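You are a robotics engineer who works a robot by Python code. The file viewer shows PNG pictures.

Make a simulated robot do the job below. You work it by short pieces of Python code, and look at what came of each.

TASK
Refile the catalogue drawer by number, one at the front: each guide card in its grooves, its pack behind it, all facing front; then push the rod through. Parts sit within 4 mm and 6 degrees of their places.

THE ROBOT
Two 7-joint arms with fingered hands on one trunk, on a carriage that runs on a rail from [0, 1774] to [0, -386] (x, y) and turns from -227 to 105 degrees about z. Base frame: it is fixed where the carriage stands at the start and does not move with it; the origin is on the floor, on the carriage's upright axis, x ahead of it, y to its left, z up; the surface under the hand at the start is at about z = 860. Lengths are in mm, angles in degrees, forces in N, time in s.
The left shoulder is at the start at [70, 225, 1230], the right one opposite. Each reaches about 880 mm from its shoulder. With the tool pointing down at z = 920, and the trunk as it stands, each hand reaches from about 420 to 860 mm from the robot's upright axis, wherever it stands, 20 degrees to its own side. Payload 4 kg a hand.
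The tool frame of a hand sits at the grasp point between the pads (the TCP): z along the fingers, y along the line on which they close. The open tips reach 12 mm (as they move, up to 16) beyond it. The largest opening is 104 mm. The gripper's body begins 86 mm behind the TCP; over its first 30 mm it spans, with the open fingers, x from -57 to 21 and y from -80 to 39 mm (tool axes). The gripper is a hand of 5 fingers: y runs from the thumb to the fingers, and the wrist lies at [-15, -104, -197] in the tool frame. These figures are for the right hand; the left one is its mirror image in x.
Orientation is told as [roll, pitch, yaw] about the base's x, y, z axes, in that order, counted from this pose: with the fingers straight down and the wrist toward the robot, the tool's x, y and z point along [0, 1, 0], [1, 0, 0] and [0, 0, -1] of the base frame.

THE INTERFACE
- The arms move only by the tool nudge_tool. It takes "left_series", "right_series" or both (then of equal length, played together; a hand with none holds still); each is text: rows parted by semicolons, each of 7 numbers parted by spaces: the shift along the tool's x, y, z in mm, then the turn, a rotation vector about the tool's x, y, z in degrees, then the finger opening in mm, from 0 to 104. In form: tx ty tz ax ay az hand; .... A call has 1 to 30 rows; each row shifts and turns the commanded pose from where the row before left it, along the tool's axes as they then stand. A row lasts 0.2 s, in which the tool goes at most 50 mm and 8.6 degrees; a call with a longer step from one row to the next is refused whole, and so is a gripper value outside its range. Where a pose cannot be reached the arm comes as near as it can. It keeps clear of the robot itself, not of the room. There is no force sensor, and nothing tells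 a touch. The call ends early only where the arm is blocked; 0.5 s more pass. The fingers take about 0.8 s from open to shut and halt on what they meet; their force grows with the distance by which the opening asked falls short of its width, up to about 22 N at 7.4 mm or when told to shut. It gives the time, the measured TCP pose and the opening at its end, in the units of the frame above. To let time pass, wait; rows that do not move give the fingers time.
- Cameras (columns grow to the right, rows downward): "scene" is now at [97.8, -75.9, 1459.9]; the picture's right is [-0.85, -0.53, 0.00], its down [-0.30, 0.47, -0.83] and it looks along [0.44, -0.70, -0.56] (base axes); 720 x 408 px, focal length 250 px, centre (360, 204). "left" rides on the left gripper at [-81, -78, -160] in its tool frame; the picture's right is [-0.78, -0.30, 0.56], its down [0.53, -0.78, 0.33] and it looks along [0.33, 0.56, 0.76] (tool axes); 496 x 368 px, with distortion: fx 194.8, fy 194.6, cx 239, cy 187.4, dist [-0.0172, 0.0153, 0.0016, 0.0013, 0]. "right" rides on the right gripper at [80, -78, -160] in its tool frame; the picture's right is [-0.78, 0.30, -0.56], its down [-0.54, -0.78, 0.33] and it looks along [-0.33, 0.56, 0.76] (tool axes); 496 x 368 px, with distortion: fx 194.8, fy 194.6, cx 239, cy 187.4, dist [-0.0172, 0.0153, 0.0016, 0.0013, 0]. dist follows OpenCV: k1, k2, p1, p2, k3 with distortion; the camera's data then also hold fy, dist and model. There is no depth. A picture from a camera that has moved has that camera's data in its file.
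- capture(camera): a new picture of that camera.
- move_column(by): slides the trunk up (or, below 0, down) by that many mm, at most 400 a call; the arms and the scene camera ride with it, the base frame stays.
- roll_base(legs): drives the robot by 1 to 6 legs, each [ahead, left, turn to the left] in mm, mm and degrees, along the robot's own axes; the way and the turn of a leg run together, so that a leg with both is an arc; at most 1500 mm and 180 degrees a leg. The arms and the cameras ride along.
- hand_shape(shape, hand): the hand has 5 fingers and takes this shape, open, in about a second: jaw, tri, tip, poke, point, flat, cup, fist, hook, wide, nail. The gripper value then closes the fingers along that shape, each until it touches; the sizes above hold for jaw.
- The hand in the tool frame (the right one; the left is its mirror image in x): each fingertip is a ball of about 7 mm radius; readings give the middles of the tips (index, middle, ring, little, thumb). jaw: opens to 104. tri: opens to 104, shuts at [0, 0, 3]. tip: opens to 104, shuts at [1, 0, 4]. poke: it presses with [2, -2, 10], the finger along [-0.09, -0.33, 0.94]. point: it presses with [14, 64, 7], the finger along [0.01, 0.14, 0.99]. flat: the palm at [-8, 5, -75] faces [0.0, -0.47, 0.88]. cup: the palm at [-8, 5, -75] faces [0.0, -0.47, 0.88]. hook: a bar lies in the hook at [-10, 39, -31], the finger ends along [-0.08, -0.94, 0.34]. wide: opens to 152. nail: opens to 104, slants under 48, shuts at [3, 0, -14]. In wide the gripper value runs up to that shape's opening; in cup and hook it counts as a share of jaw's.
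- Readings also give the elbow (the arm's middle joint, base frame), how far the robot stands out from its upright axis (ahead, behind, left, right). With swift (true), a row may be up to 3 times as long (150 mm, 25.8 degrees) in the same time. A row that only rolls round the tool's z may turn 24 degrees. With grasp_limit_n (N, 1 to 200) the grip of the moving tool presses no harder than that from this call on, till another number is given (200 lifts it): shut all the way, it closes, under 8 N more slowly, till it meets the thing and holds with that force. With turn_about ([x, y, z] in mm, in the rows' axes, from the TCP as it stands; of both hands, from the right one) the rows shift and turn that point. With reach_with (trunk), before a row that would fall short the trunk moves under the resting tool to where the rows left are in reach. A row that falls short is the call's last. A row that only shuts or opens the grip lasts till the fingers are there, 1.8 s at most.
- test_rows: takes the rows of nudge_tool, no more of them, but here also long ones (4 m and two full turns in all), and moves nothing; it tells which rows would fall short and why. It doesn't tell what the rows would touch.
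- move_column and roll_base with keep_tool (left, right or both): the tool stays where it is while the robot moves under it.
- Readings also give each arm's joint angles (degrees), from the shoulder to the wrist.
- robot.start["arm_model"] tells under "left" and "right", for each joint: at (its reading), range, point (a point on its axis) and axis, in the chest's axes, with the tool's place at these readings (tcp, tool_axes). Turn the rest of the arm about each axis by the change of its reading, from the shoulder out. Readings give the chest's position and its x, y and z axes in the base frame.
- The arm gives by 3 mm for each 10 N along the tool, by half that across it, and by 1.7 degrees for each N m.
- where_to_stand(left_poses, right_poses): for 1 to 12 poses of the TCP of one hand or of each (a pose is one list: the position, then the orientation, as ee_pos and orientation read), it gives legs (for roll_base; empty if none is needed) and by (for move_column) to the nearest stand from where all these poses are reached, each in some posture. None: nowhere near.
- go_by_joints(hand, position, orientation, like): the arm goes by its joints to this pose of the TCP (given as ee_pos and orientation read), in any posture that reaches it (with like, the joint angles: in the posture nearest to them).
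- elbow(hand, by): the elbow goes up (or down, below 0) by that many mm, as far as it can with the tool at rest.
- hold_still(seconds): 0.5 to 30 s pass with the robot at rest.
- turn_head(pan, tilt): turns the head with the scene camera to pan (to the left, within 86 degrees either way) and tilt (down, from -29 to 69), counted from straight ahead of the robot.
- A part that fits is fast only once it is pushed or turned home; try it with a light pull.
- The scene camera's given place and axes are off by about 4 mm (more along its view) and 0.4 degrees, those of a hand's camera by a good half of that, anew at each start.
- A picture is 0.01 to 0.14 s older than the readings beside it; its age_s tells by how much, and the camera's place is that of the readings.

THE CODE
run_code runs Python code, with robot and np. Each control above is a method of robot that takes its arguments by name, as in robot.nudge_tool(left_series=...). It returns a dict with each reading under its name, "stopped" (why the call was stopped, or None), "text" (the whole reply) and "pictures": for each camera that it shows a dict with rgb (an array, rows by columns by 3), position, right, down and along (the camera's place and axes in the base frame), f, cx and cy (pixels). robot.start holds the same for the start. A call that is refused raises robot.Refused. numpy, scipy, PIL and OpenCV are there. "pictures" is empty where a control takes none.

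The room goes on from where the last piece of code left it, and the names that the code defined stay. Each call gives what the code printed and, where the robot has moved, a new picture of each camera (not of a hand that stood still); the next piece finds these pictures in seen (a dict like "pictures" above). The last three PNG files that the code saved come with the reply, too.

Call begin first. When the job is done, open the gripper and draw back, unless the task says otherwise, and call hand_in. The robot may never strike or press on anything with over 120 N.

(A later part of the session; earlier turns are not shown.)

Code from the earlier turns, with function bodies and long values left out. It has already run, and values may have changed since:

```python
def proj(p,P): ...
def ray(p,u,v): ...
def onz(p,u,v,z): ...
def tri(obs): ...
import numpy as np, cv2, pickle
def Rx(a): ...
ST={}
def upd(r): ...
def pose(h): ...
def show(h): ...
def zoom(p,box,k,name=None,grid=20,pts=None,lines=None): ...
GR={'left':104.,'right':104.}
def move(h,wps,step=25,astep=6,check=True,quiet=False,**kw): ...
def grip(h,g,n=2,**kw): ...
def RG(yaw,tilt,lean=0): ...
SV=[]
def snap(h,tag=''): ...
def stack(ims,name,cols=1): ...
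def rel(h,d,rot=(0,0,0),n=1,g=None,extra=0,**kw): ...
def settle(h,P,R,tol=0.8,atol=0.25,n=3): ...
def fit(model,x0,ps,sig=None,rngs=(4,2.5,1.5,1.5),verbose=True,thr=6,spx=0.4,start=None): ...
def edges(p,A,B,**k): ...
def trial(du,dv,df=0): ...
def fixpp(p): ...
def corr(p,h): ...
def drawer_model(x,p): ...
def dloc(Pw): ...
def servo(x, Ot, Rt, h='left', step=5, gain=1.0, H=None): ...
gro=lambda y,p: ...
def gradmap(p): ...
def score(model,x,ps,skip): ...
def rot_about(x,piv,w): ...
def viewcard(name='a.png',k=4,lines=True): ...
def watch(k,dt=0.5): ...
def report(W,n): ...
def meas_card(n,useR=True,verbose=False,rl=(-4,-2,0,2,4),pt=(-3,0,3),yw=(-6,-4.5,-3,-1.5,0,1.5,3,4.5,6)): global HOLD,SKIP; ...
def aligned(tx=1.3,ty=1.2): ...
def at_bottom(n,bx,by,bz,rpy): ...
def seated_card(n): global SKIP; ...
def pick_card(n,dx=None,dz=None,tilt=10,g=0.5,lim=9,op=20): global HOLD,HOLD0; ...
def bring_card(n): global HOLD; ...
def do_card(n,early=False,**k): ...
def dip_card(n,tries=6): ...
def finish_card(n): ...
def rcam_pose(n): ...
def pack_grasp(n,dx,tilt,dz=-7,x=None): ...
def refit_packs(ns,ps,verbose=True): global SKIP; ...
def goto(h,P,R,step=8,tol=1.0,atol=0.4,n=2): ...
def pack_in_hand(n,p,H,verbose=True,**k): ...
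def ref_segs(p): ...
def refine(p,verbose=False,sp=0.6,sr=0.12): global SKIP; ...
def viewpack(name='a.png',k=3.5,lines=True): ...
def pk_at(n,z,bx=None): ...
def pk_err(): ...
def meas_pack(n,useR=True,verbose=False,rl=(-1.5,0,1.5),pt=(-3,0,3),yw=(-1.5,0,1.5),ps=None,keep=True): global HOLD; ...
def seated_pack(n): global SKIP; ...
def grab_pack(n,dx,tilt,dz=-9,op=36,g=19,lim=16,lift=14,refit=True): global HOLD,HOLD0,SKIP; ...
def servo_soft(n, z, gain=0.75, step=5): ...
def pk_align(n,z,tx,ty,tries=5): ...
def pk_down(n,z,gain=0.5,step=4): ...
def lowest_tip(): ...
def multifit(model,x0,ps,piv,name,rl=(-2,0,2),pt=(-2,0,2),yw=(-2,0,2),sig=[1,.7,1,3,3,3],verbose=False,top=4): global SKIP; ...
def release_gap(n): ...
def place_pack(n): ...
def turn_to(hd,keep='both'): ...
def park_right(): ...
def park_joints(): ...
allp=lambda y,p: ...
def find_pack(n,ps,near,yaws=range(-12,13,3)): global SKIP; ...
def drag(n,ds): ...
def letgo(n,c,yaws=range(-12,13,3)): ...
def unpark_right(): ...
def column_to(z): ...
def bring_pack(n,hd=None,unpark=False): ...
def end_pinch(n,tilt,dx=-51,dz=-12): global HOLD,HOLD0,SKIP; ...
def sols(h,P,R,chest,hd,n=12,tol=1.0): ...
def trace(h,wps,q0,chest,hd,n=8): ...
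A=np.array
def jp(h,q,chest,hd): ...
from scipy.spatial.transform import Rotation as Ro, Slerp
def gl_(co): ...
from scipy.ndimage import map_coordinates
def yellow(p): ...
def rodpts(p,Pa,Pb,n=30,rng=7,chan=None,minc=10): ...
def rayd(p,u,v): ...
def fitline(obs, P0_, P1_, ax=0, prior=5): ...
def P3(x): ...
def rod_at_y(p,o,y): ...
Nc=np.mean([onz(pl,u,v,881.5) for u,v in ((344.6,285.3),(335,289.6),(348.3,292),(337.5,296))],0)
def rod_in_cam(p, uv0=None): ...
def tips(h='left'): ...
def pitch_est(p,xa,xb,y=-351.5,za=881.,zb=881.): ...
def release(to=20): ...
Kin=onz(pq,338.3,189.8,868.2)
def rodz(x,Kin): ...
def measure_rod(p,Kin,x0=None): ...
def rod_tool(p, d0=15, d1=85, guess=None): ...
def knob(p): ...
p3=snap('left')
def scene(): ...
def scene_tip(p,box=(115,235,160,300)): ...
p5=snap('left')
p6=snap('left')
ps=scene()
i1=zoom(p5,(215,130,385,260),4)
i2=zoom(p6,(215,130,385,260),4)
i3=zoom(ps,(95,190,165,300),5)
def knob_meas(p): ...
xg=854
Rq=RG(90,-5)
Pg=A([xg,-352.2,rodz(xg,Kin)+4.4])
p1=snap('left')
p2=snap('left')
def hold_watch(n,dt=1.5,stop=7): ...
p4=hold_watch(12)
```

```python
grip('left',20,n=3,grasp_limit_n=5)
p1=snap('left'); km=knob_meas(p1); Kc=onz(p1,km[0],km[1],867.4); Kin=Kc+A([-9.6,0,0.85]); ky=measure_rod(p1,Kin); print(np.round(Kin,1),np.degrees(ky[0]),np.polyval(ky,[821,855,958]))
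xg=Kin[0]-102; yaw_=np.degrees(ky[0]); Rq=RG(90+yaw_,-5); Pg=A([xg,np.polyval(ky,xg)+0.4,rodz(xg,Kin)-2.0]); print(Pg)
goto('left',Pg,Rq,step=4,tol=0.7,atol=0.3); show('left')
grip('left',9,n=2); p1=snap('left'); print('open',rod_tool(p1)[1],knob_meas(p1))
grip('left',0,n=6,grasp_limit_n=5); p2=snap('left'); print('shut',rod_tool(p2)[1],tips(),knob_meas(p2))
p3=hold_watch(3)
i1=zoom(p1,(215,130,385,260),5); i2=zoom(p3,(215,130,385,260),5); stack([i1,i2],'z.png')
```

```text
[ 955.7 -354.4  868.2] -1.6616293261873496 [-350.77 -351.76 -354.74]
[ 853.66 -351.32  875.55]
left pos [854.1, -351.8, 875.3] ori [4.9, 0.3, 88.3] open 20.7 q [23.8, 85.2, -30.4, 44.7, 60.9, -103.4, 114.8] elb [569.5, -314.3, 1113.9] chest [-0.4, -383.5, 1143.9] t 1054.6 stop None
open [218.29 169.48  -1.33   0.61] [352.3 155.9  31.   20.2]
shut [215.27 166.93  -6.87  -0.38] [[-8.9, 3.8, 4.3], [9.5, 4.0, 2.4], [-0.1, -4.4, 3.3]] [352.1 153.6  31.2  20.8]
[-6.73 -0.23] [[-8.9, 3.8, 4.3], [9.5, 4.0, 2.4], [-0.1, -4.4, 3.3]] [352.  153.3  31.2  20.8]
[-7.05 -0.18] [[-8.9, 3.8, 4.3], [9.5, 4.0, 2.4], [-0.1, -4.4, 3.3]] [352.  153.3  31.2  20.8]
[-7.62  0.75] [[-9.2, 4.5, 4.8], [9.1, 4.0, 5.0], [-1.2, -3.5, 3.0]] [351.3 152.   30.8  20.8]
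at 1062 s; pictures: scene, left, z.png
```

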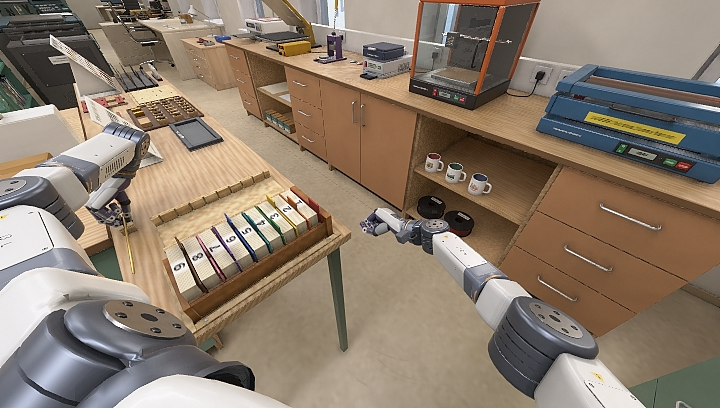

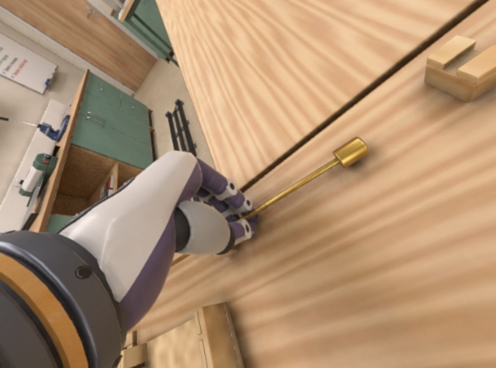

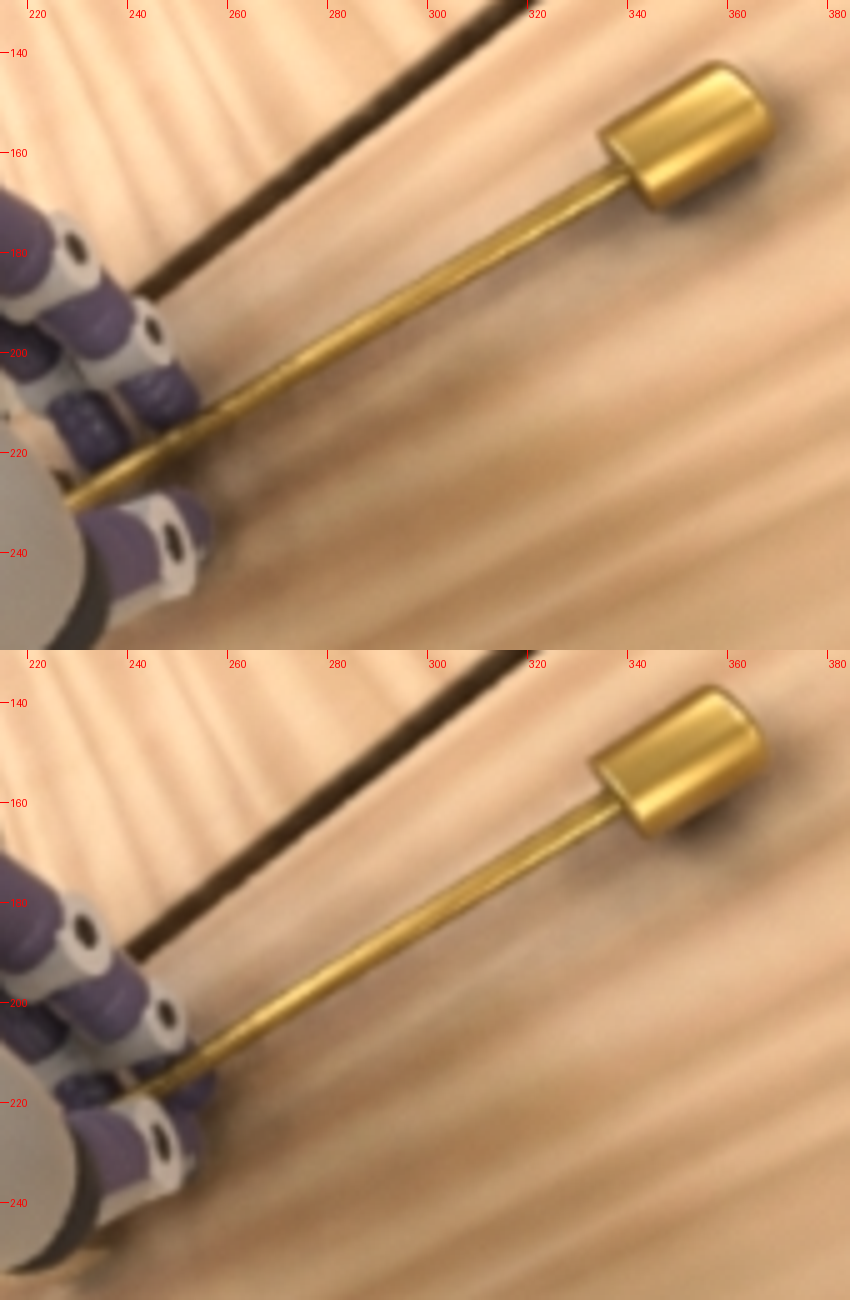

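```python
rel('left',[0,0,3],n=2)
p3=hold_watch(18,dt=2,stop=9)
ps=scene(); print(scene_tip(ps))
i1=zoom(ps,(95,190,165,300),6); i2=zoom(p3,(215,120,385,260),5); stack([i1,i2],'z.png',cols=2)
```

```text
[-12.35   1.7 ] [[-9.2, 4.5, 4.8], [9.1, 4.0, 5.0], [-1.2, -3.5, 3.0]] [350.7 150.9  29.2  20.3]
[-12.28   2.32] [[-9.2, 4.5, 4.8], [9.1, 4.0, 5.0], [-1.2, -3.5, 3.0]] [350.2 150.4  29.   20.2]
code148:6: RankWarning: Polyfit may be poorly conditioned
  k=np.polyfit(o[:,0],o[:,1],1); res_=o[:,1]-np.polyval(k,o[:,0]); o=o[np.abs(res_)<max(0.6,2*res_.std())]; k=np.polyfit(o[:,0],o[:,1],1)
code148:6: RankWarning: Polyfit may be poorly conditioned
  k=np.polyfit(o[:,0],o[:,1],1); res_=o[:,1]-np.polyval(k,o[:,0]); o=o[np.abs(res_)<max(0.6,2*res_.std())]; k=np.polyfit(o[:,0],o[:,1],1)
code148:8: RankWarning: Polyfit may be poorly conditioned
  X=c+D*((-0.5-c[1])/D[:,1])[:,None]; kk=np.polyfit(X[:,0],X[:,2],1)
code148:6: RankWarning: Polyfit may be poorly conditioned
  k=np.polyfit(o[:,0],o[:,1],1); res_=o[:,1]-np.polyval(k,o[:,0]); o=o[np.abs(res_)<max(0.6,2*res_.std())]; k=np.polyfit(o[:,0],o[:,1],1)
code148:6: RankWarning: Polyfit may be poorly conditioned
  k=np.polyfit(o[:,0],o[:,1],1); res_=o[:,1]-np.polyval(k,o[:,0]); o=o[np.abs(res_)<max(0.6,2*res_.std())]; k=np.polyfit(o[:,0],o[:,1],1)
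code148:8: RankWarning: Polyfit may be poorly conditioned
  X=c+D*((-0.5-c[1])/D[:,1])[:,None]; kk=np.polyfit(X[:,0],X[:,2],1)
code152:4: RankWarning: Polyfit may be poorly conditioned
  o,m=rod_tool(p); k=np.polyfit(o[:,0],o[:,1],1); t=A([1,k[0]]); t/=np.linalg.norm(t); nn=A([-t[1],t[0]])
[-6.65 14.98] [[-9.2, 4.5, 4.8], [9.1, 4.0, 5.0], [-1.2, -3.5, 3.0]] [309.7 231.2   8.   15. ]
abort
[136.3, 274.0]
at 1069 s; pictures: scene, z.png
```

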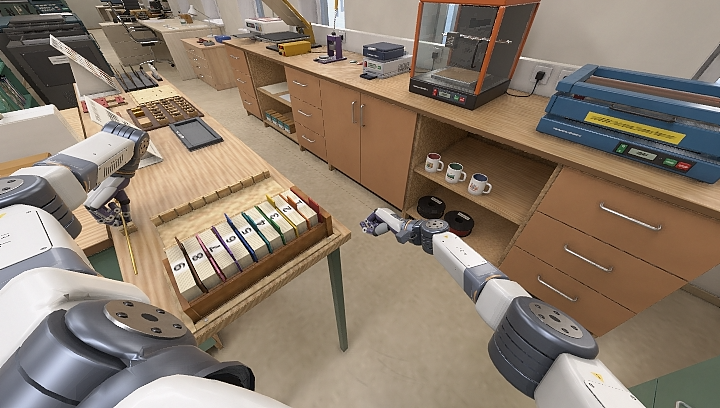

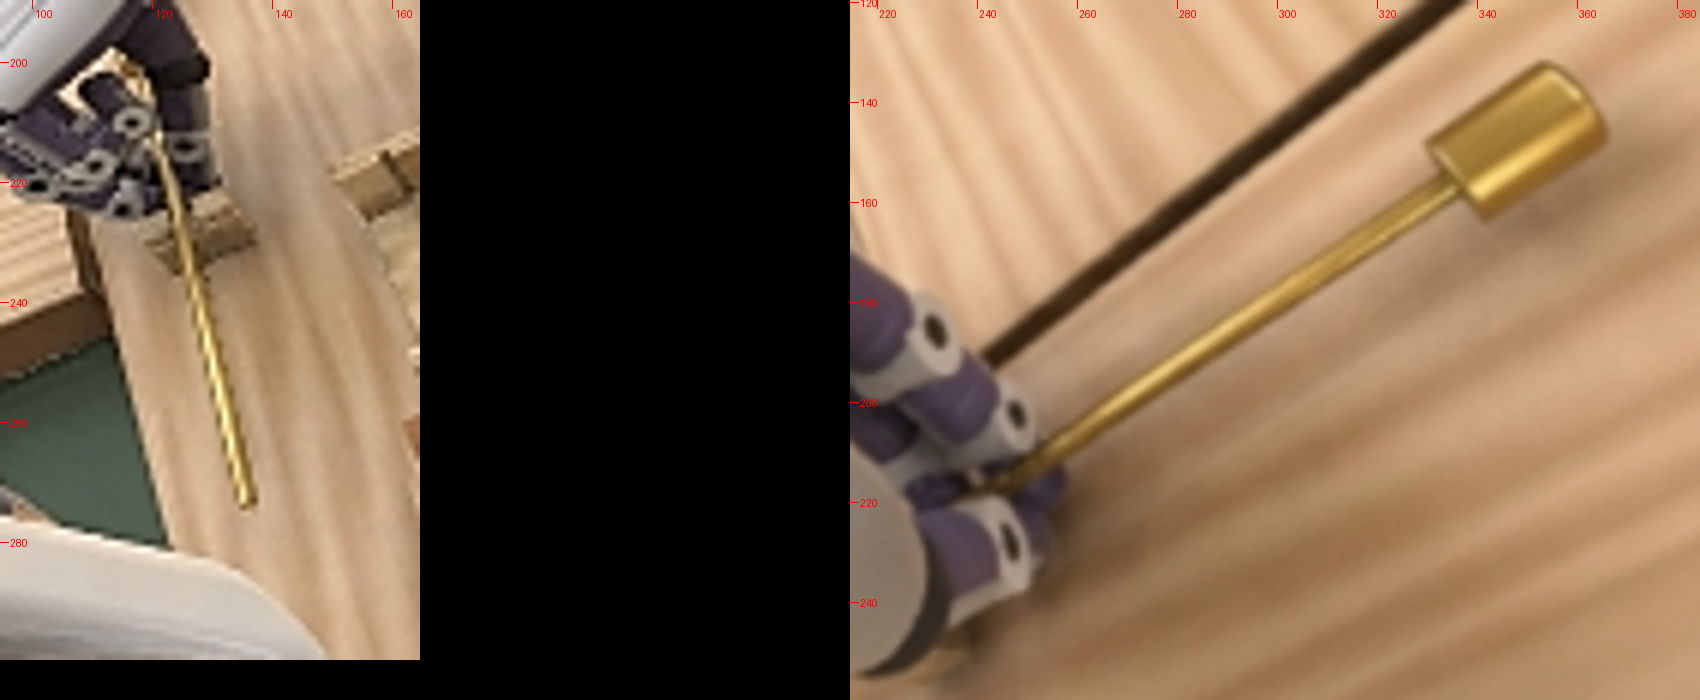

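```python
GU=[A([0,-0.5,-12.]),A([1,0,0.03])]
def rod_tool(p,d0=20,d1=85,guess=None):
    P_,R_=p['tcp'],p['R']
    a,d=GU if guess is None else guess
    o=rodpts(p,P_+R_@(a-d*d0),P_+R_@(a-d*d1),n=30,rng=11)
    for _ in range(3):
        k=np.polyfit(o[:,0],o[:,1],1); res_=o[:,1]-np.polyval(k,o[:,0]); o=o[np.abs(res_)<max(0.6,1.5*res_.std())]
    k=np.polyfit(o[:,0],o[:,1],1)
    c=R_.T@(p['position']-P_); D=A([R_.T@ray(p,u,v) for u,v in o[:,:2]])
    X=c+D*((-0.5-c[1])/D[:,1])[:,None]; kk=np.polyfit(X[:,0],X[:,2],1)
    if guess is None and len(o)>12: GU[0]=A([0,-0.5,kk[1]]); GU[1]=A([1,0,kk[0]])/np.hypot(1,kk[0])
    return o,np.round([np.polyval(k,250),np.polyval(k,330),kk[1],np.degrees(np.arctan(kk[0]))],2)
print(rod_tool(p3)[1],knob_meas(p3))
def hold_watch(n,dt=1.5,stop=7):
    m0=None
    for i in range(n):
        upd(robot.hold_still(seconds=dt)); p=snap('left'); SV.pop(); m=rod_tool(p)[1]; print(m[2:],np.round(A(tips())[:,1:].ravel(),1),knob_meas(p),scene_tip(scene()))
        if m0 is None: m0=m
        if abs(m[3]-m0[3])>stop or abs(m[2]-m0[2])>6: print('abort'); break
    return p
p3=hold_watch(16,dt=2,stop=9)
ps=scene()
i1=zoom(ps,(95,190,165,300),6); i2=zoom(p3,(215,120,385,260),5); stack([i1,i2],'z.png',cols=2)
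```

```text
[213.17 159.48 -13.37   4.69] [348.5 147.1  30.8  20.3]
[-13.2    4.47] [ 4.5  4.8  4.   5.  -3.3  2.8] [348.4 147.6  31.5  20.4] [136.1, 274.0]
[-13.43   4.7 ] [ 4.5  4.8  4.   5.  -3.3  2.8] [348.2 147.2  31.5  20.3] [136.1, 273.0]
[-13.43   5.09] [ 4.5  4.8  4.   5.  -3.3  2.8] [347.7 146.9  31.2  20.3] [136.7, 274.0]
[-13.45   5.04] [ 4.5  4.8  4.   5.  -3.3  2.8] [347.7 146.9  31.2  20.2] [136.7, 274.0]
[-13.49   5.03] [ 4.5  4.8  4.   5.  -3.3  2.8] [347.7 146.9  31.2  20.3] [136.8, 274.0]
[-13.45   5.09] [ 4.5  4.8  4.   5.  -3.3  2.8] [347.7 146.8  31.2  20.2] [137.0, 274.0]
[-13.47   5.11] [ 4.5  4.8  4.   5.  -3.3  2.8] [347.7 146.8  31.2  20.2] [137.0, 274.0]
[-13.42   5.18] [ 4.5  4.8  4.   5.  -3.3  2.8] [347.7 146.7  31.2  20.3] [137.2, 275.0]
[-13.46   5.17] [ 4.5  4.8  4.   5.  -3.3  2.8] [347.7 146.7  31.2  20.3] [137.4, 275.0]
[-13.44   5.26] [ 4.5  4.8  4.   5.  -3.3  2.8] [347.7 146.6  31.2  20.3] [137.0, 274.0]
[-13.42   5.32] [ 4.5  4.8  4.   5.  -3.3  2.8] [347.5 146.6  31.5  20.3] [137.0, 274.0]
[-13.43   5.34] [ 4.5  4.8  4.   5.  -3.3  2.8] [347.5 146.5  31.5  20.3] [136.7, 274.0]
[-13.47   5.35] [ 4.5  4.8  4.   5.  -3.3  2.8] [347.5 146.5  31.5  20.3] [137.1, 274.0]
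[-13.47   5.36] [ 4.5  4.8  4.   5.  -3.3  2.8] [347.6 146.4  31.2  20.4] [137.0, 274.0]
[-13.46   5.46] [ 4.5  4.8  4.   5.  -3.3  2.8] [347.4 146.4  31.2  20.3] [137.0, 274.0]
[-13.61   5.42] [ 4.5  4.8  4.   5.  -3.3  2.8] [347.4 146.4  31.2  20.3] [137.0, 274.0]
at 1101 s; pictures: scene, z.png
```

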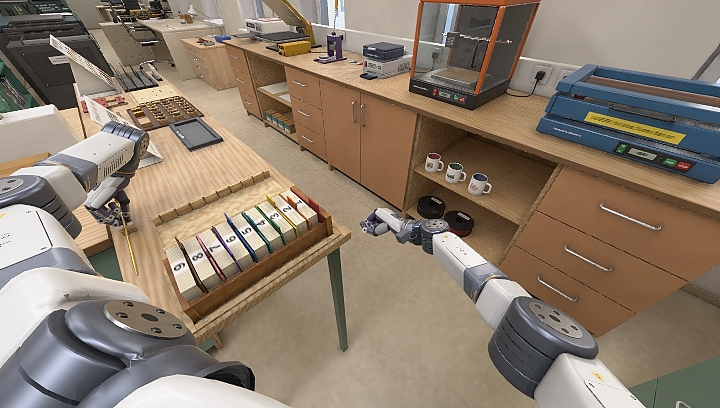

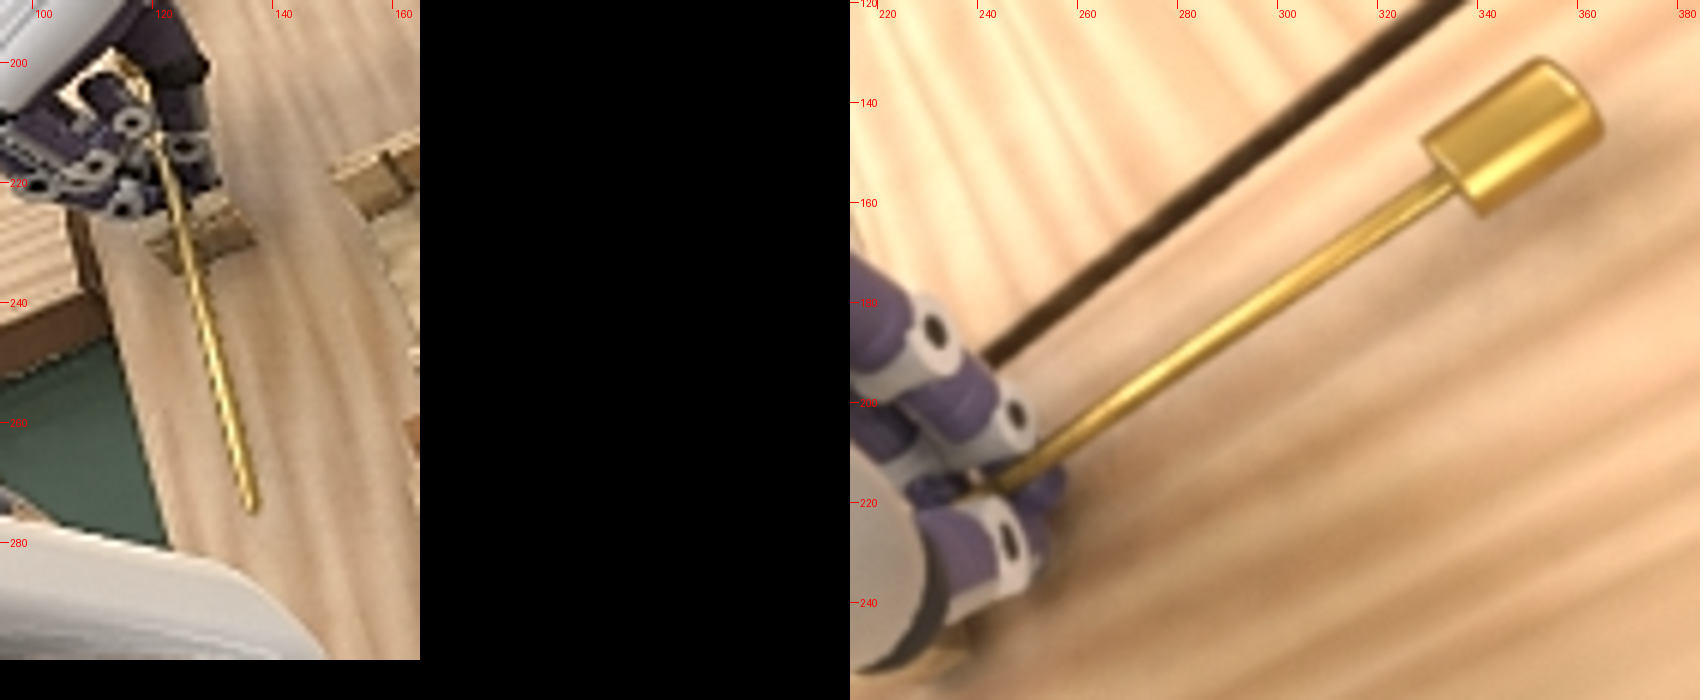

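```python
def chk(tag=''):
    p=snap('left'); m=rod_tool(p)[1]; print(tag,m[2:],np.round(A(tips())[:,1:].ravel(),1),knob_meas(p)); return p
Pl,Rl=pose('left'); print(np.round(Pl,1))
move('left',[(A([852,-352,905.]),RG(88,-2))],step=6,astep=1.5,quiet=True); chk('up')
move('left',[(A([845,-365,910.]),RG(73,0))],step=12,astep=3,quiet=True); chk('yaw')
move('left',[(A([850,-352,910.]),RG(86,0))],step=12,astep=3,quiet=True); chk('back')
move('left',[(A([850,-352,930.]),RG(86,5))],step=12,astep=2,quiet=True); chk('tilt')
move('left',[(A([850,-352,910.]),RG(86,0))],step=12,astep=2,quiet=True); p3=chk('back')
ps=scene()
i1=zoom(ps,(85,170,165,300),5); i2=zoom(p3,(215,120,385,260),5); stack([i1,i2],'z.png',cols=2)
```

```text
[ 854.4 -353.4  877.4]
up [-25.89   4.86] [ 4.   3.9  4.   5.  -3.3  2.8] [336.5 141.7  67.    5.7]
yaw [-31.81  14.35] [ 4.   3.9  4.   5.  -3.3  2.8] [335.4 115.4  95.5  30.6]
back [-23.87   6.42] [ 4.   3.9  4.   5.  -3.3  2.8] [344.4 137.8  17.8   5.8]
tilt [-10.21   4.41] [ 4.   3.9  4.   5.  -3.3  2.8] [357.2 142.3  75.5   5.6]
back [-24.57   6.63] [ 4.   3.9  4.   5.  -3.3  2.8] [341.8 137.8  17.8  14.1]
at 1107 s; pictures: scene, left, z.png
```

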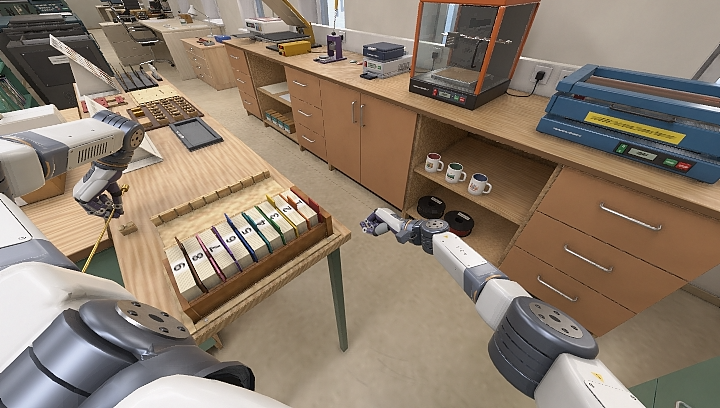

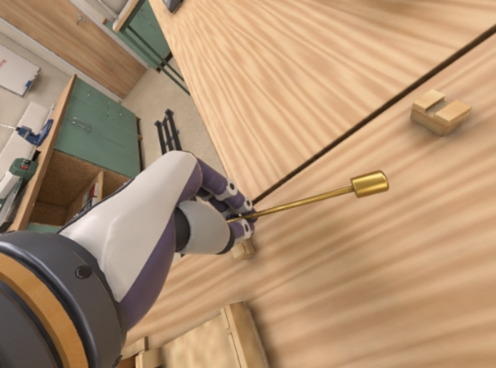

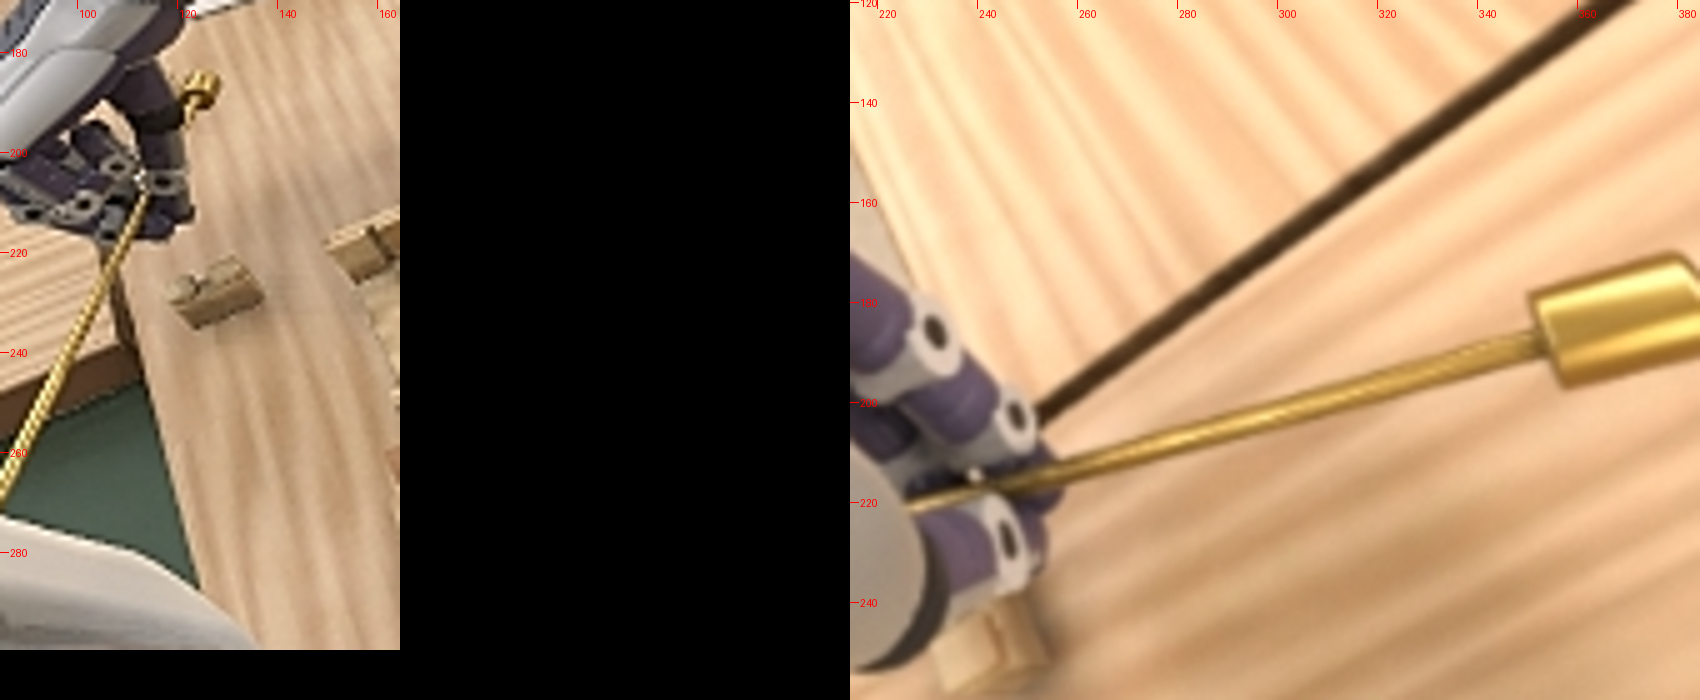

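```python
ims=[zoom(p,(215,130,405,250),3) for p in SV[-5:]]
ps=scene(); ims.append(zoom(ps,(60,170,160,290),3)); stack(ims,'z.png',cols=2)
zoom(ps,(70,175,140,285),8,'z2.png',grid=10)
zoom(p3,(215,185,275,245),14,'z3.png',grid=10)
```

```text
at 1107 s; pictures: z.png, z2.png, z3.png
```

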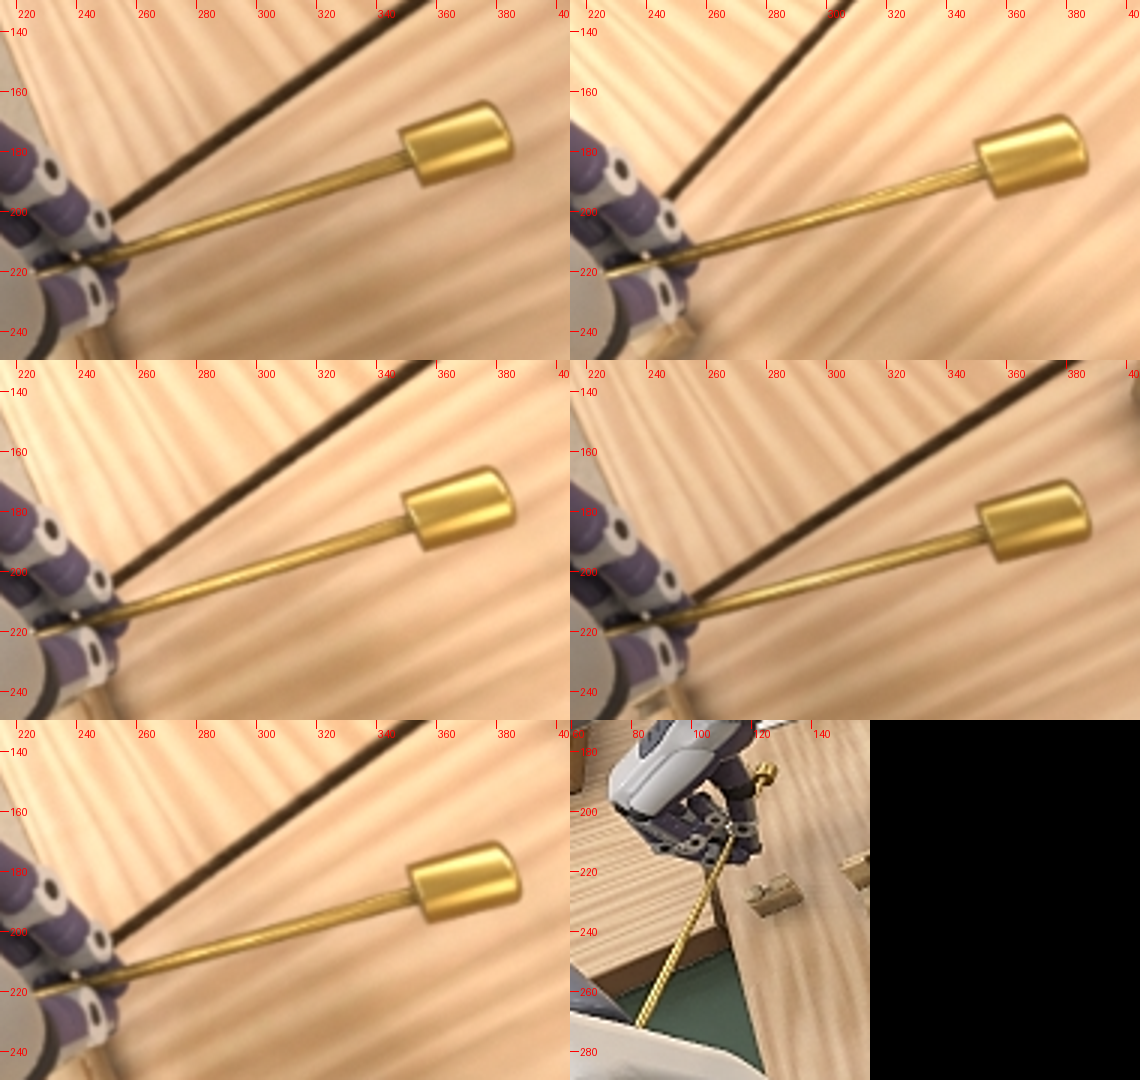

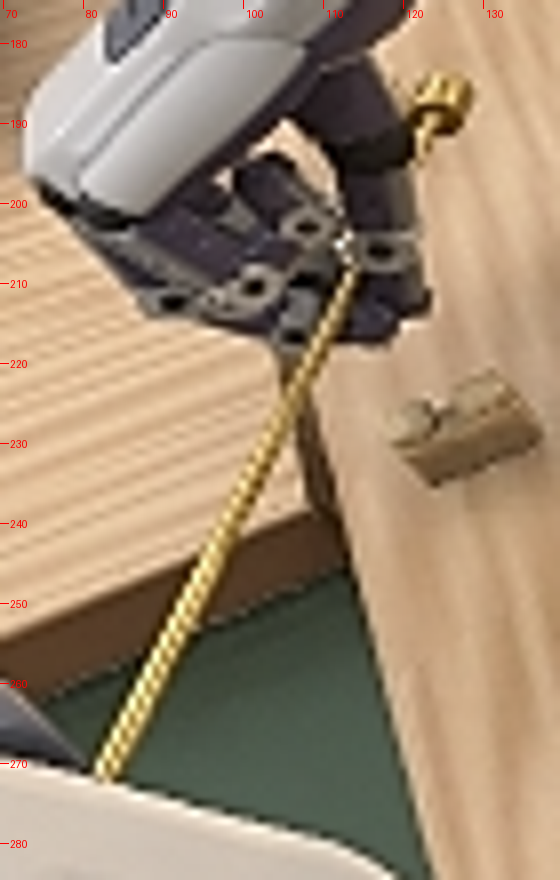

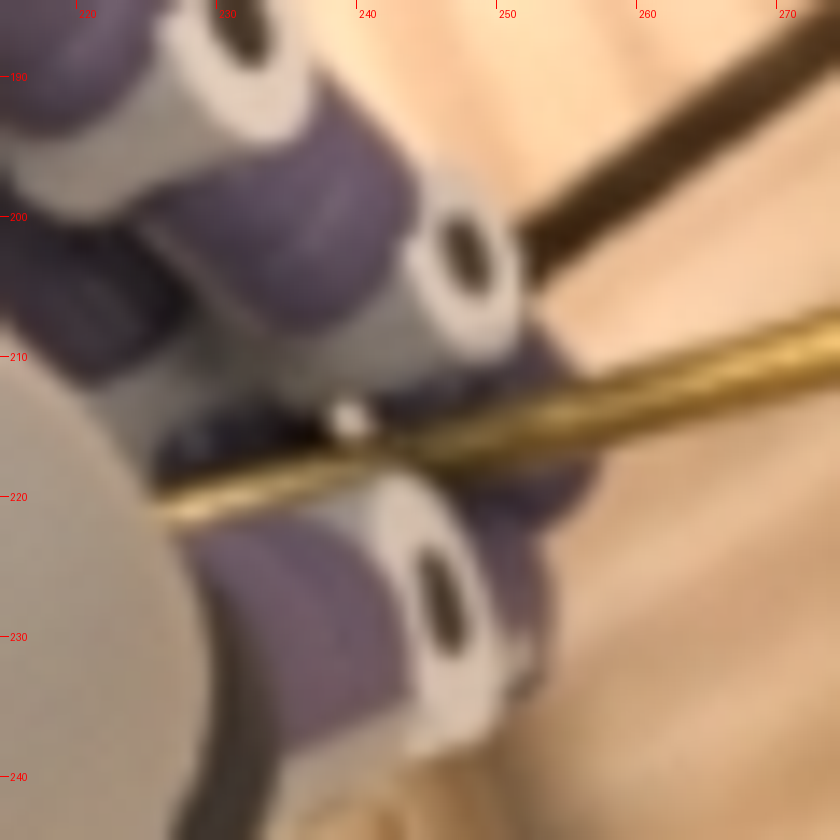

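```python
offs=proj(ps,Nc)[0]-A([124.6,225.8]); print(offs)
def img_line(p,uv0,uv1,n=30,rng=7):
    Y=yellow(p); uv0=A(uv0,float); uv1=A(uv1,float); tt=(uv1-uv0)/np.linalg.norm(uv1-uv0); nn=A([-tt[1],tt[0]]); out=[]
    s=np.arange(-rng,rng+.01,.25)
    for t in np.linspace(0,1,n):
        c0=uv0*(1-t)+uv1*t
        v=np.mean([map_coordinates(Y,[c0[1]+s*nn[1]+k*tt[1],c0[0]+s*nn[0]+k*tt[0]],order=1) for k in (-1,0,1)],0)
        w=v-np.interp(s,[s[0],s[-1]],[v[:4].mean(),v[-4:].mean()])
        if w.max()<10: continue
        i=w.argmax(); a=i; b=i
        while a>0 and w[a]>0.35*w.max(): a-=1
        while b<len(s)-1 and w[b]>0.35*w.max(): b+=1
        ww=np.clip(np.minimum(w[a:b+1],0.7*w.max())-0.35*w.max(),0,None); out.append(c0+nn*(ww*s[a:b+1]).sum()/ww.sum())
    return A(out)
oL=img_line(p3,(262,212),(345,190)); oS=img_line(ps,(109,217),(84.5,268),rng=5)+offs
Pl,Rl=pose('left')
a_,b_,rep=fitline([(p3,oL),(ps,oS)],A([650,-280,930.]),A([950,-385,920.]),prior=50); d_=(a_-b_)/np.linalg.norm(a_-b_)
print(np.round(a_),np.round(b_),rep,'yaw',np.degrees(np.arctan2(d_[1],-d_[0])),'pitch',np.degrees(np.arcsin(d_[2])))
dt_=Rl.T@d_; at_=Rl.T@(a_-Pl); at_=at_-dt_*at_[0]/dt_[0]; print('tool',np.round(at_,1),np.round(dt_,3),np.round(Pl))
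print(tri([(p3,353.6,187.6),(ps,124.2+offs[0],188.8+offs[1])]))
```

```text
[ 3.39 -0.43]
[ 650. -281.  935.] [ 950. -373.  893.] [(30, -0.01, 0.07), (30, 0.01, 0.3)] yaw 17.078074732386455 pitch 7.656104177664012
tool [0.  8.6 2. ] [ 0.97  0.22 -0.13] [ 851. -351.  909.]
(array([ 948.87, -383.2 ,  913.78]), [3.82, 1.26])
at 1107 s; pictures: none, as the robot has not moved
```

```python
def smooth(h,P1,R1,n=20,g=None):
    P_,R_=pose(h); sl=Slerp([0,1],Ro.from_matrix([R_,R1])); ts=[(1-np.cos(np.pi*(i+1)/n))/2 for i in range(n)]
    return move(h,[(P_*(1-t)+A(P1)*t,sl(t).as_matrix()) for t in ts],step=50,astep=8,quiet=True)
smooth('left',A([853,-352,903.]),RG(106,-2),n=20); show('left')
p3=snap('left'); ps=scene()
i1=zoom(ps,(85,170,165,300),5); i2=zoom(p3,(215,120,405,260),5); stack([i1,i2],'z.png',cols=2)
```

```text
left pos [853.1, -353.7, 904.6] ori [1.7, -0.4, 105.8] open 0.0 q [41.7, 78.4, -26.3, 33.9, 41.7, -115.0, 121.2] elb [573.1, -346.5, 1099.4] chest [0.0, -383.8, 1143.9] t 1111.4 stop None
at 1111 s; pictures: scene, left, z.png
```

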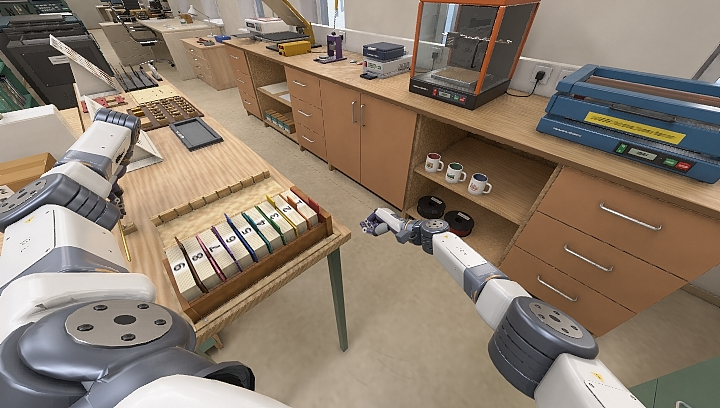

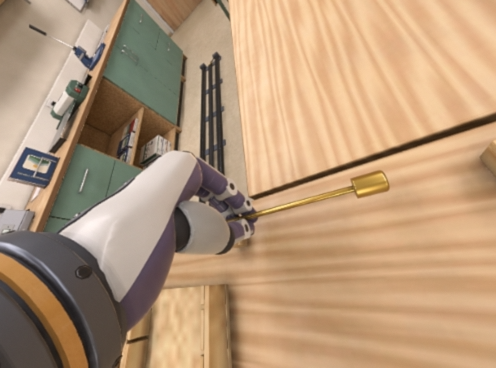

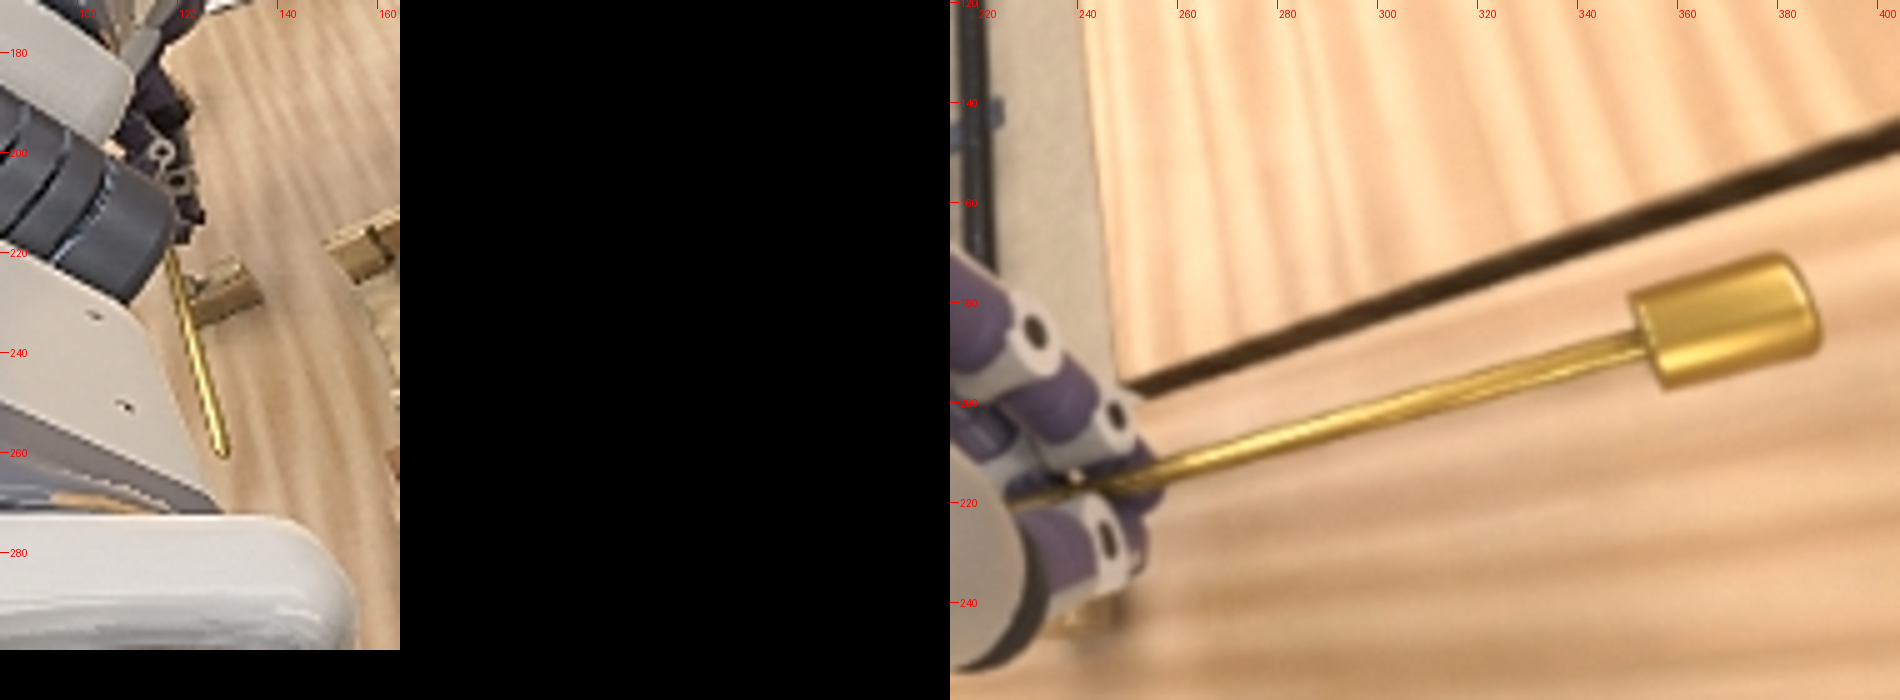

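```python
Pl,Rl=pose('left')
def line_from_tip(p,ps,tipuv,offs,L=236,zt=-12):
    Pp=p['tcp']+p['R']@A([0,0.5,zt]); r_=ray(ps,tipuv[0]+offs[0],tipuv[1]+offs[1]); r_=r_/np.linalg.norm(r_); c=ps['position']
    b=(c-Pp)@r_; disc=b*b-((c-Pp)@(c-Pp)-L*L); out=[]
    for s in (-b-np.sqrt(max(disc,0)),-b+np.sqrt(max(disc,0))):
        T=c+s*r_; d=(T-Pp)/L; out.append((np.round(T),round(np.degrees(np.arctan2(d[1],-d[0])),1),round(np.degrees(np.arcsin(d[2])),1)))
    return Pp,out
print(line_from_tip(p3,ps,(129.2,261),offs))
oL=img_line(p3,(262,212),(345,190)); 
for yy in (-356,-354,-352,-350):
    X=rod_at_y(p3,oL,yy); k=np.polyfit(X[:,0]-Pl[0],X[:,2],1); print(yy,np.round(np.degrees(np.arctan(k[0])),1),np.round(k[1],1))
# knob distance from its apparent size
print(np.hypot(357.2-351.0,197.5-178.2), 'ref',np.hypot(50,75)/5)
```

```text
(array([ 853.33, -353.2 ,  916.6 ]), [(array([ 618., -356.,  932.]), np.float64(-0.6), np.float64(3.7)), (array([ 911., -283.,  699.]), np.float64(129.6), np.float64(-67.3))])
-356 -1.4 924.9
-354 -1.4 919.4
-352 -1.4 913.8
-350 -1.4 908.3
20.271408436514722 ref 18.027756377319946
at 1111 s; pictures: none, as the robot has not moved
```

```python
smooth('left',A([853,-351.8,874.5]),RG(105.5,-3),n=12); show('left')
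p3=snap('left'); ps=scene()
seq=[3,3,3,6,6,6,9.2,9.2,12.4,15.6,20]
upd(robot.nudge_tool(left_series=';'.join('0 0 0 0 0 0 %g'%g for g in seq))); GR['left']=20
p4=snap('left'); ps2=scene()
stack([zoom(ps,(95,190,165,300),4),zoom(p3,(215,120,405,260),4),zoom(ps2,(95,190,165,300),4),zoom(p4,(215,120,405,260),4)],'z.png',cols=2)
```

```text
left pos [852.3, -351.4, 874.0] ori [3.1, -0.8, 105.9] open 0.0 q [42.5, 75.5, -26.8, 28.6, 40.1, -111.8, 119.5] elb [568.8, -359.6, 1088.2] chest [-0.2, -383.7, 1143.9] t 1114.3 stop None
at 1117 s; pictures: scene, left, z.png
```

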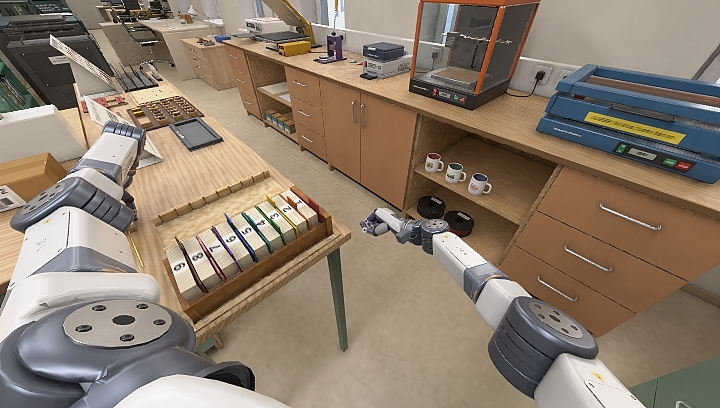

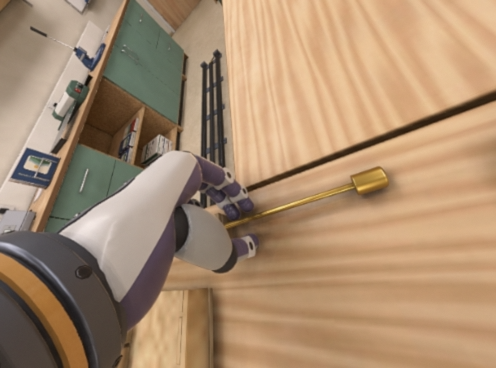

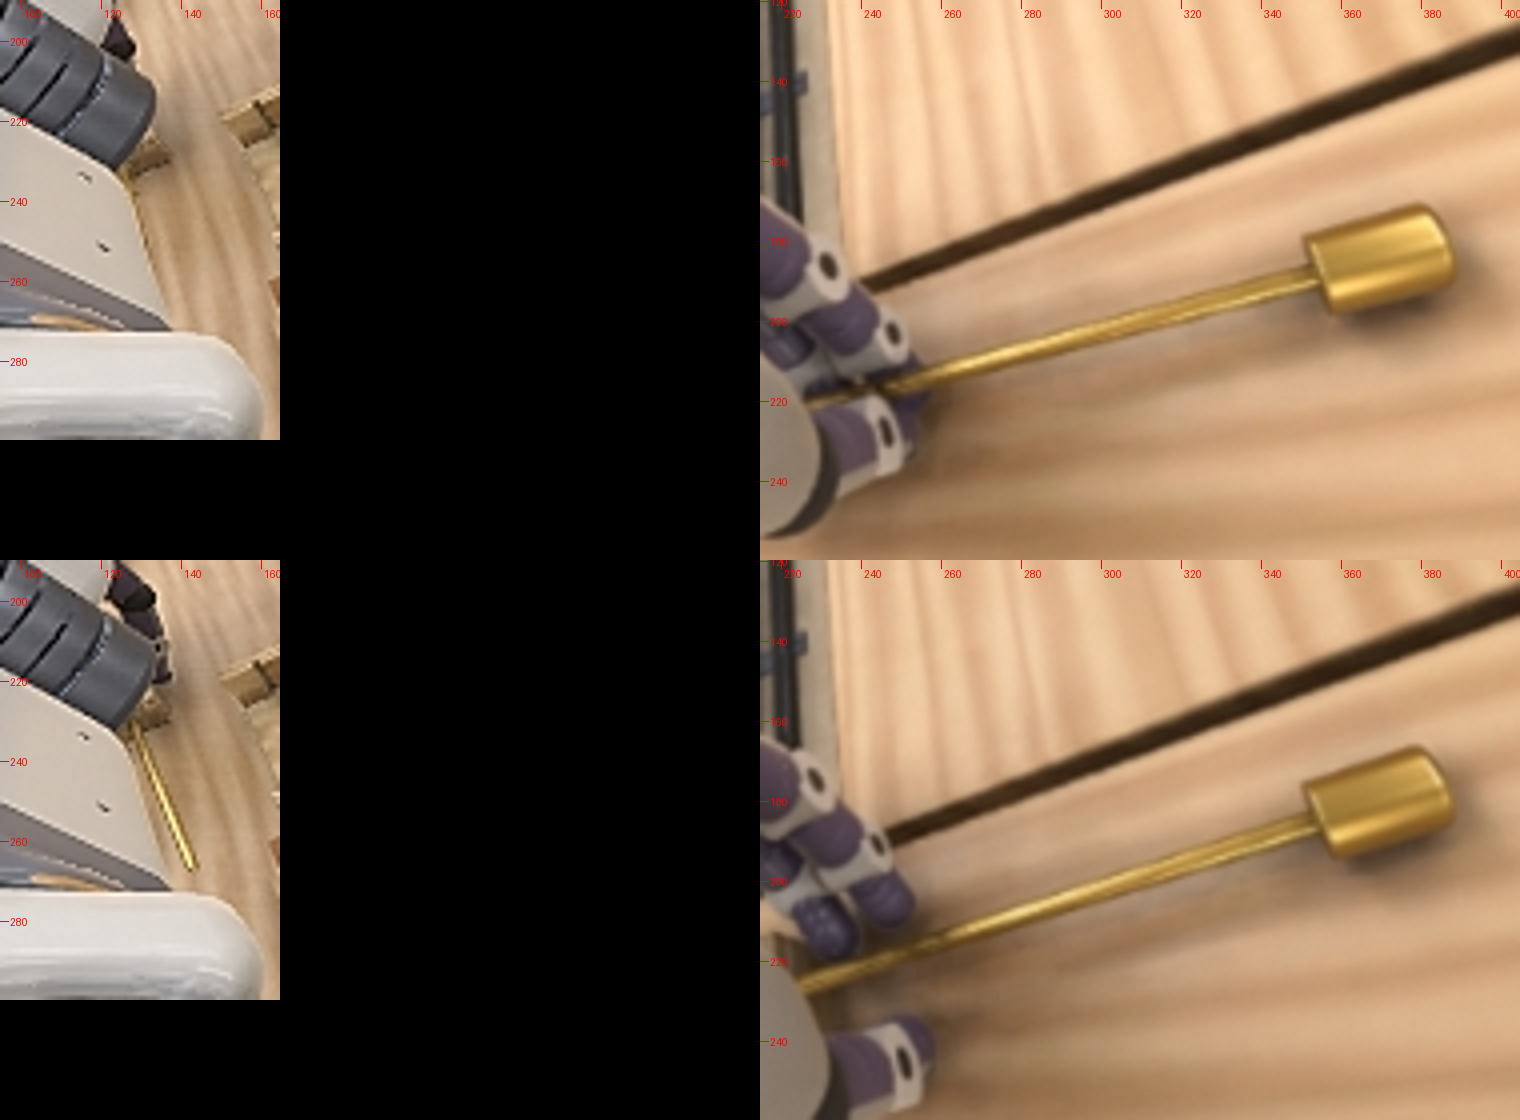

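```python
move('left',[(A([852,-351.4,910.]),RG(100,0)),(A([800,-470,975.]),RG(60,5))],step=15,quiet=True)
pz=snap('left')
upd(robot.hand_shape(shape='hook',hand='left')); print(ST['left_opening'],ST['left_fingertips'])
HK={}
HK['open']=(snap('left'),ST['left_fingertips'])
for g in (104,80,60,40,20,0):
    grip('left',g,n=5,grasp_limit_n=10); HK[g]=(snap('left'),ST['left_fingertips']); print(g,ST['left_opening'],ST['left_fingertips'])
stack([zoom(HK[g][0],(120,100,290,280),3) for g in (104,80,60,40,20,0)],'z.png',cols=3)
```

```text
39.9 [[-8.1, 36.2, -14.3], [10.0, 40.1, -7.6], [28.7, 33.6, -15.7], [47.5, 24.9, -28.7], [-47.0, 50.9, -42.4]]
104 40.2 [[-8.2, 33.1, -17.4], [10.3, 37.2, -9.4], [27.3, 32.4, -14.7], [46.7, 21.1, -31.3], [-49.0, 49.3, -41.9]]
80 30.8 [[-8.2, 21.5, -23.6], [10.0, 23.9, -17.1], [28.2, 17.6, -23.2], [45.3, 11.2, -36.6], [-48.8, 48.6, -41.3]]
60 23.2 [[-8.1, 12.9, -29.4], [9.5, 15.6, -25.2], [28.1, 11.1, -30.7], [44.9, 5.5, -43.4], [-48.9, 48.0, -41.2]]
40 15.6 [[-6.9, 7.8, -38.9], [10.9, 8.8, -32.6], [26.9, 4.9, -38.1], [43.5, 1.7, -48.9], [-48.1, 48.4, -42.5]]
20 10.1 [[-7.3, 6.5, -45.2], [10.2, 4.9, -41.1], [27.0, 4.7, -44.9], [44.0, 1.0, -53.6], [-40.1, 53.0, -44.1]]
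0 3.6 [[-8.5, 7.2, -54.3], [9.5, 4.4, -54.7], [28.3, 3.3, -57.4], [44.0, 1.0, -53.6], [-40.1, 53.0, -44.1]]
at 1137 s; pictures: scene, left, z.png
```

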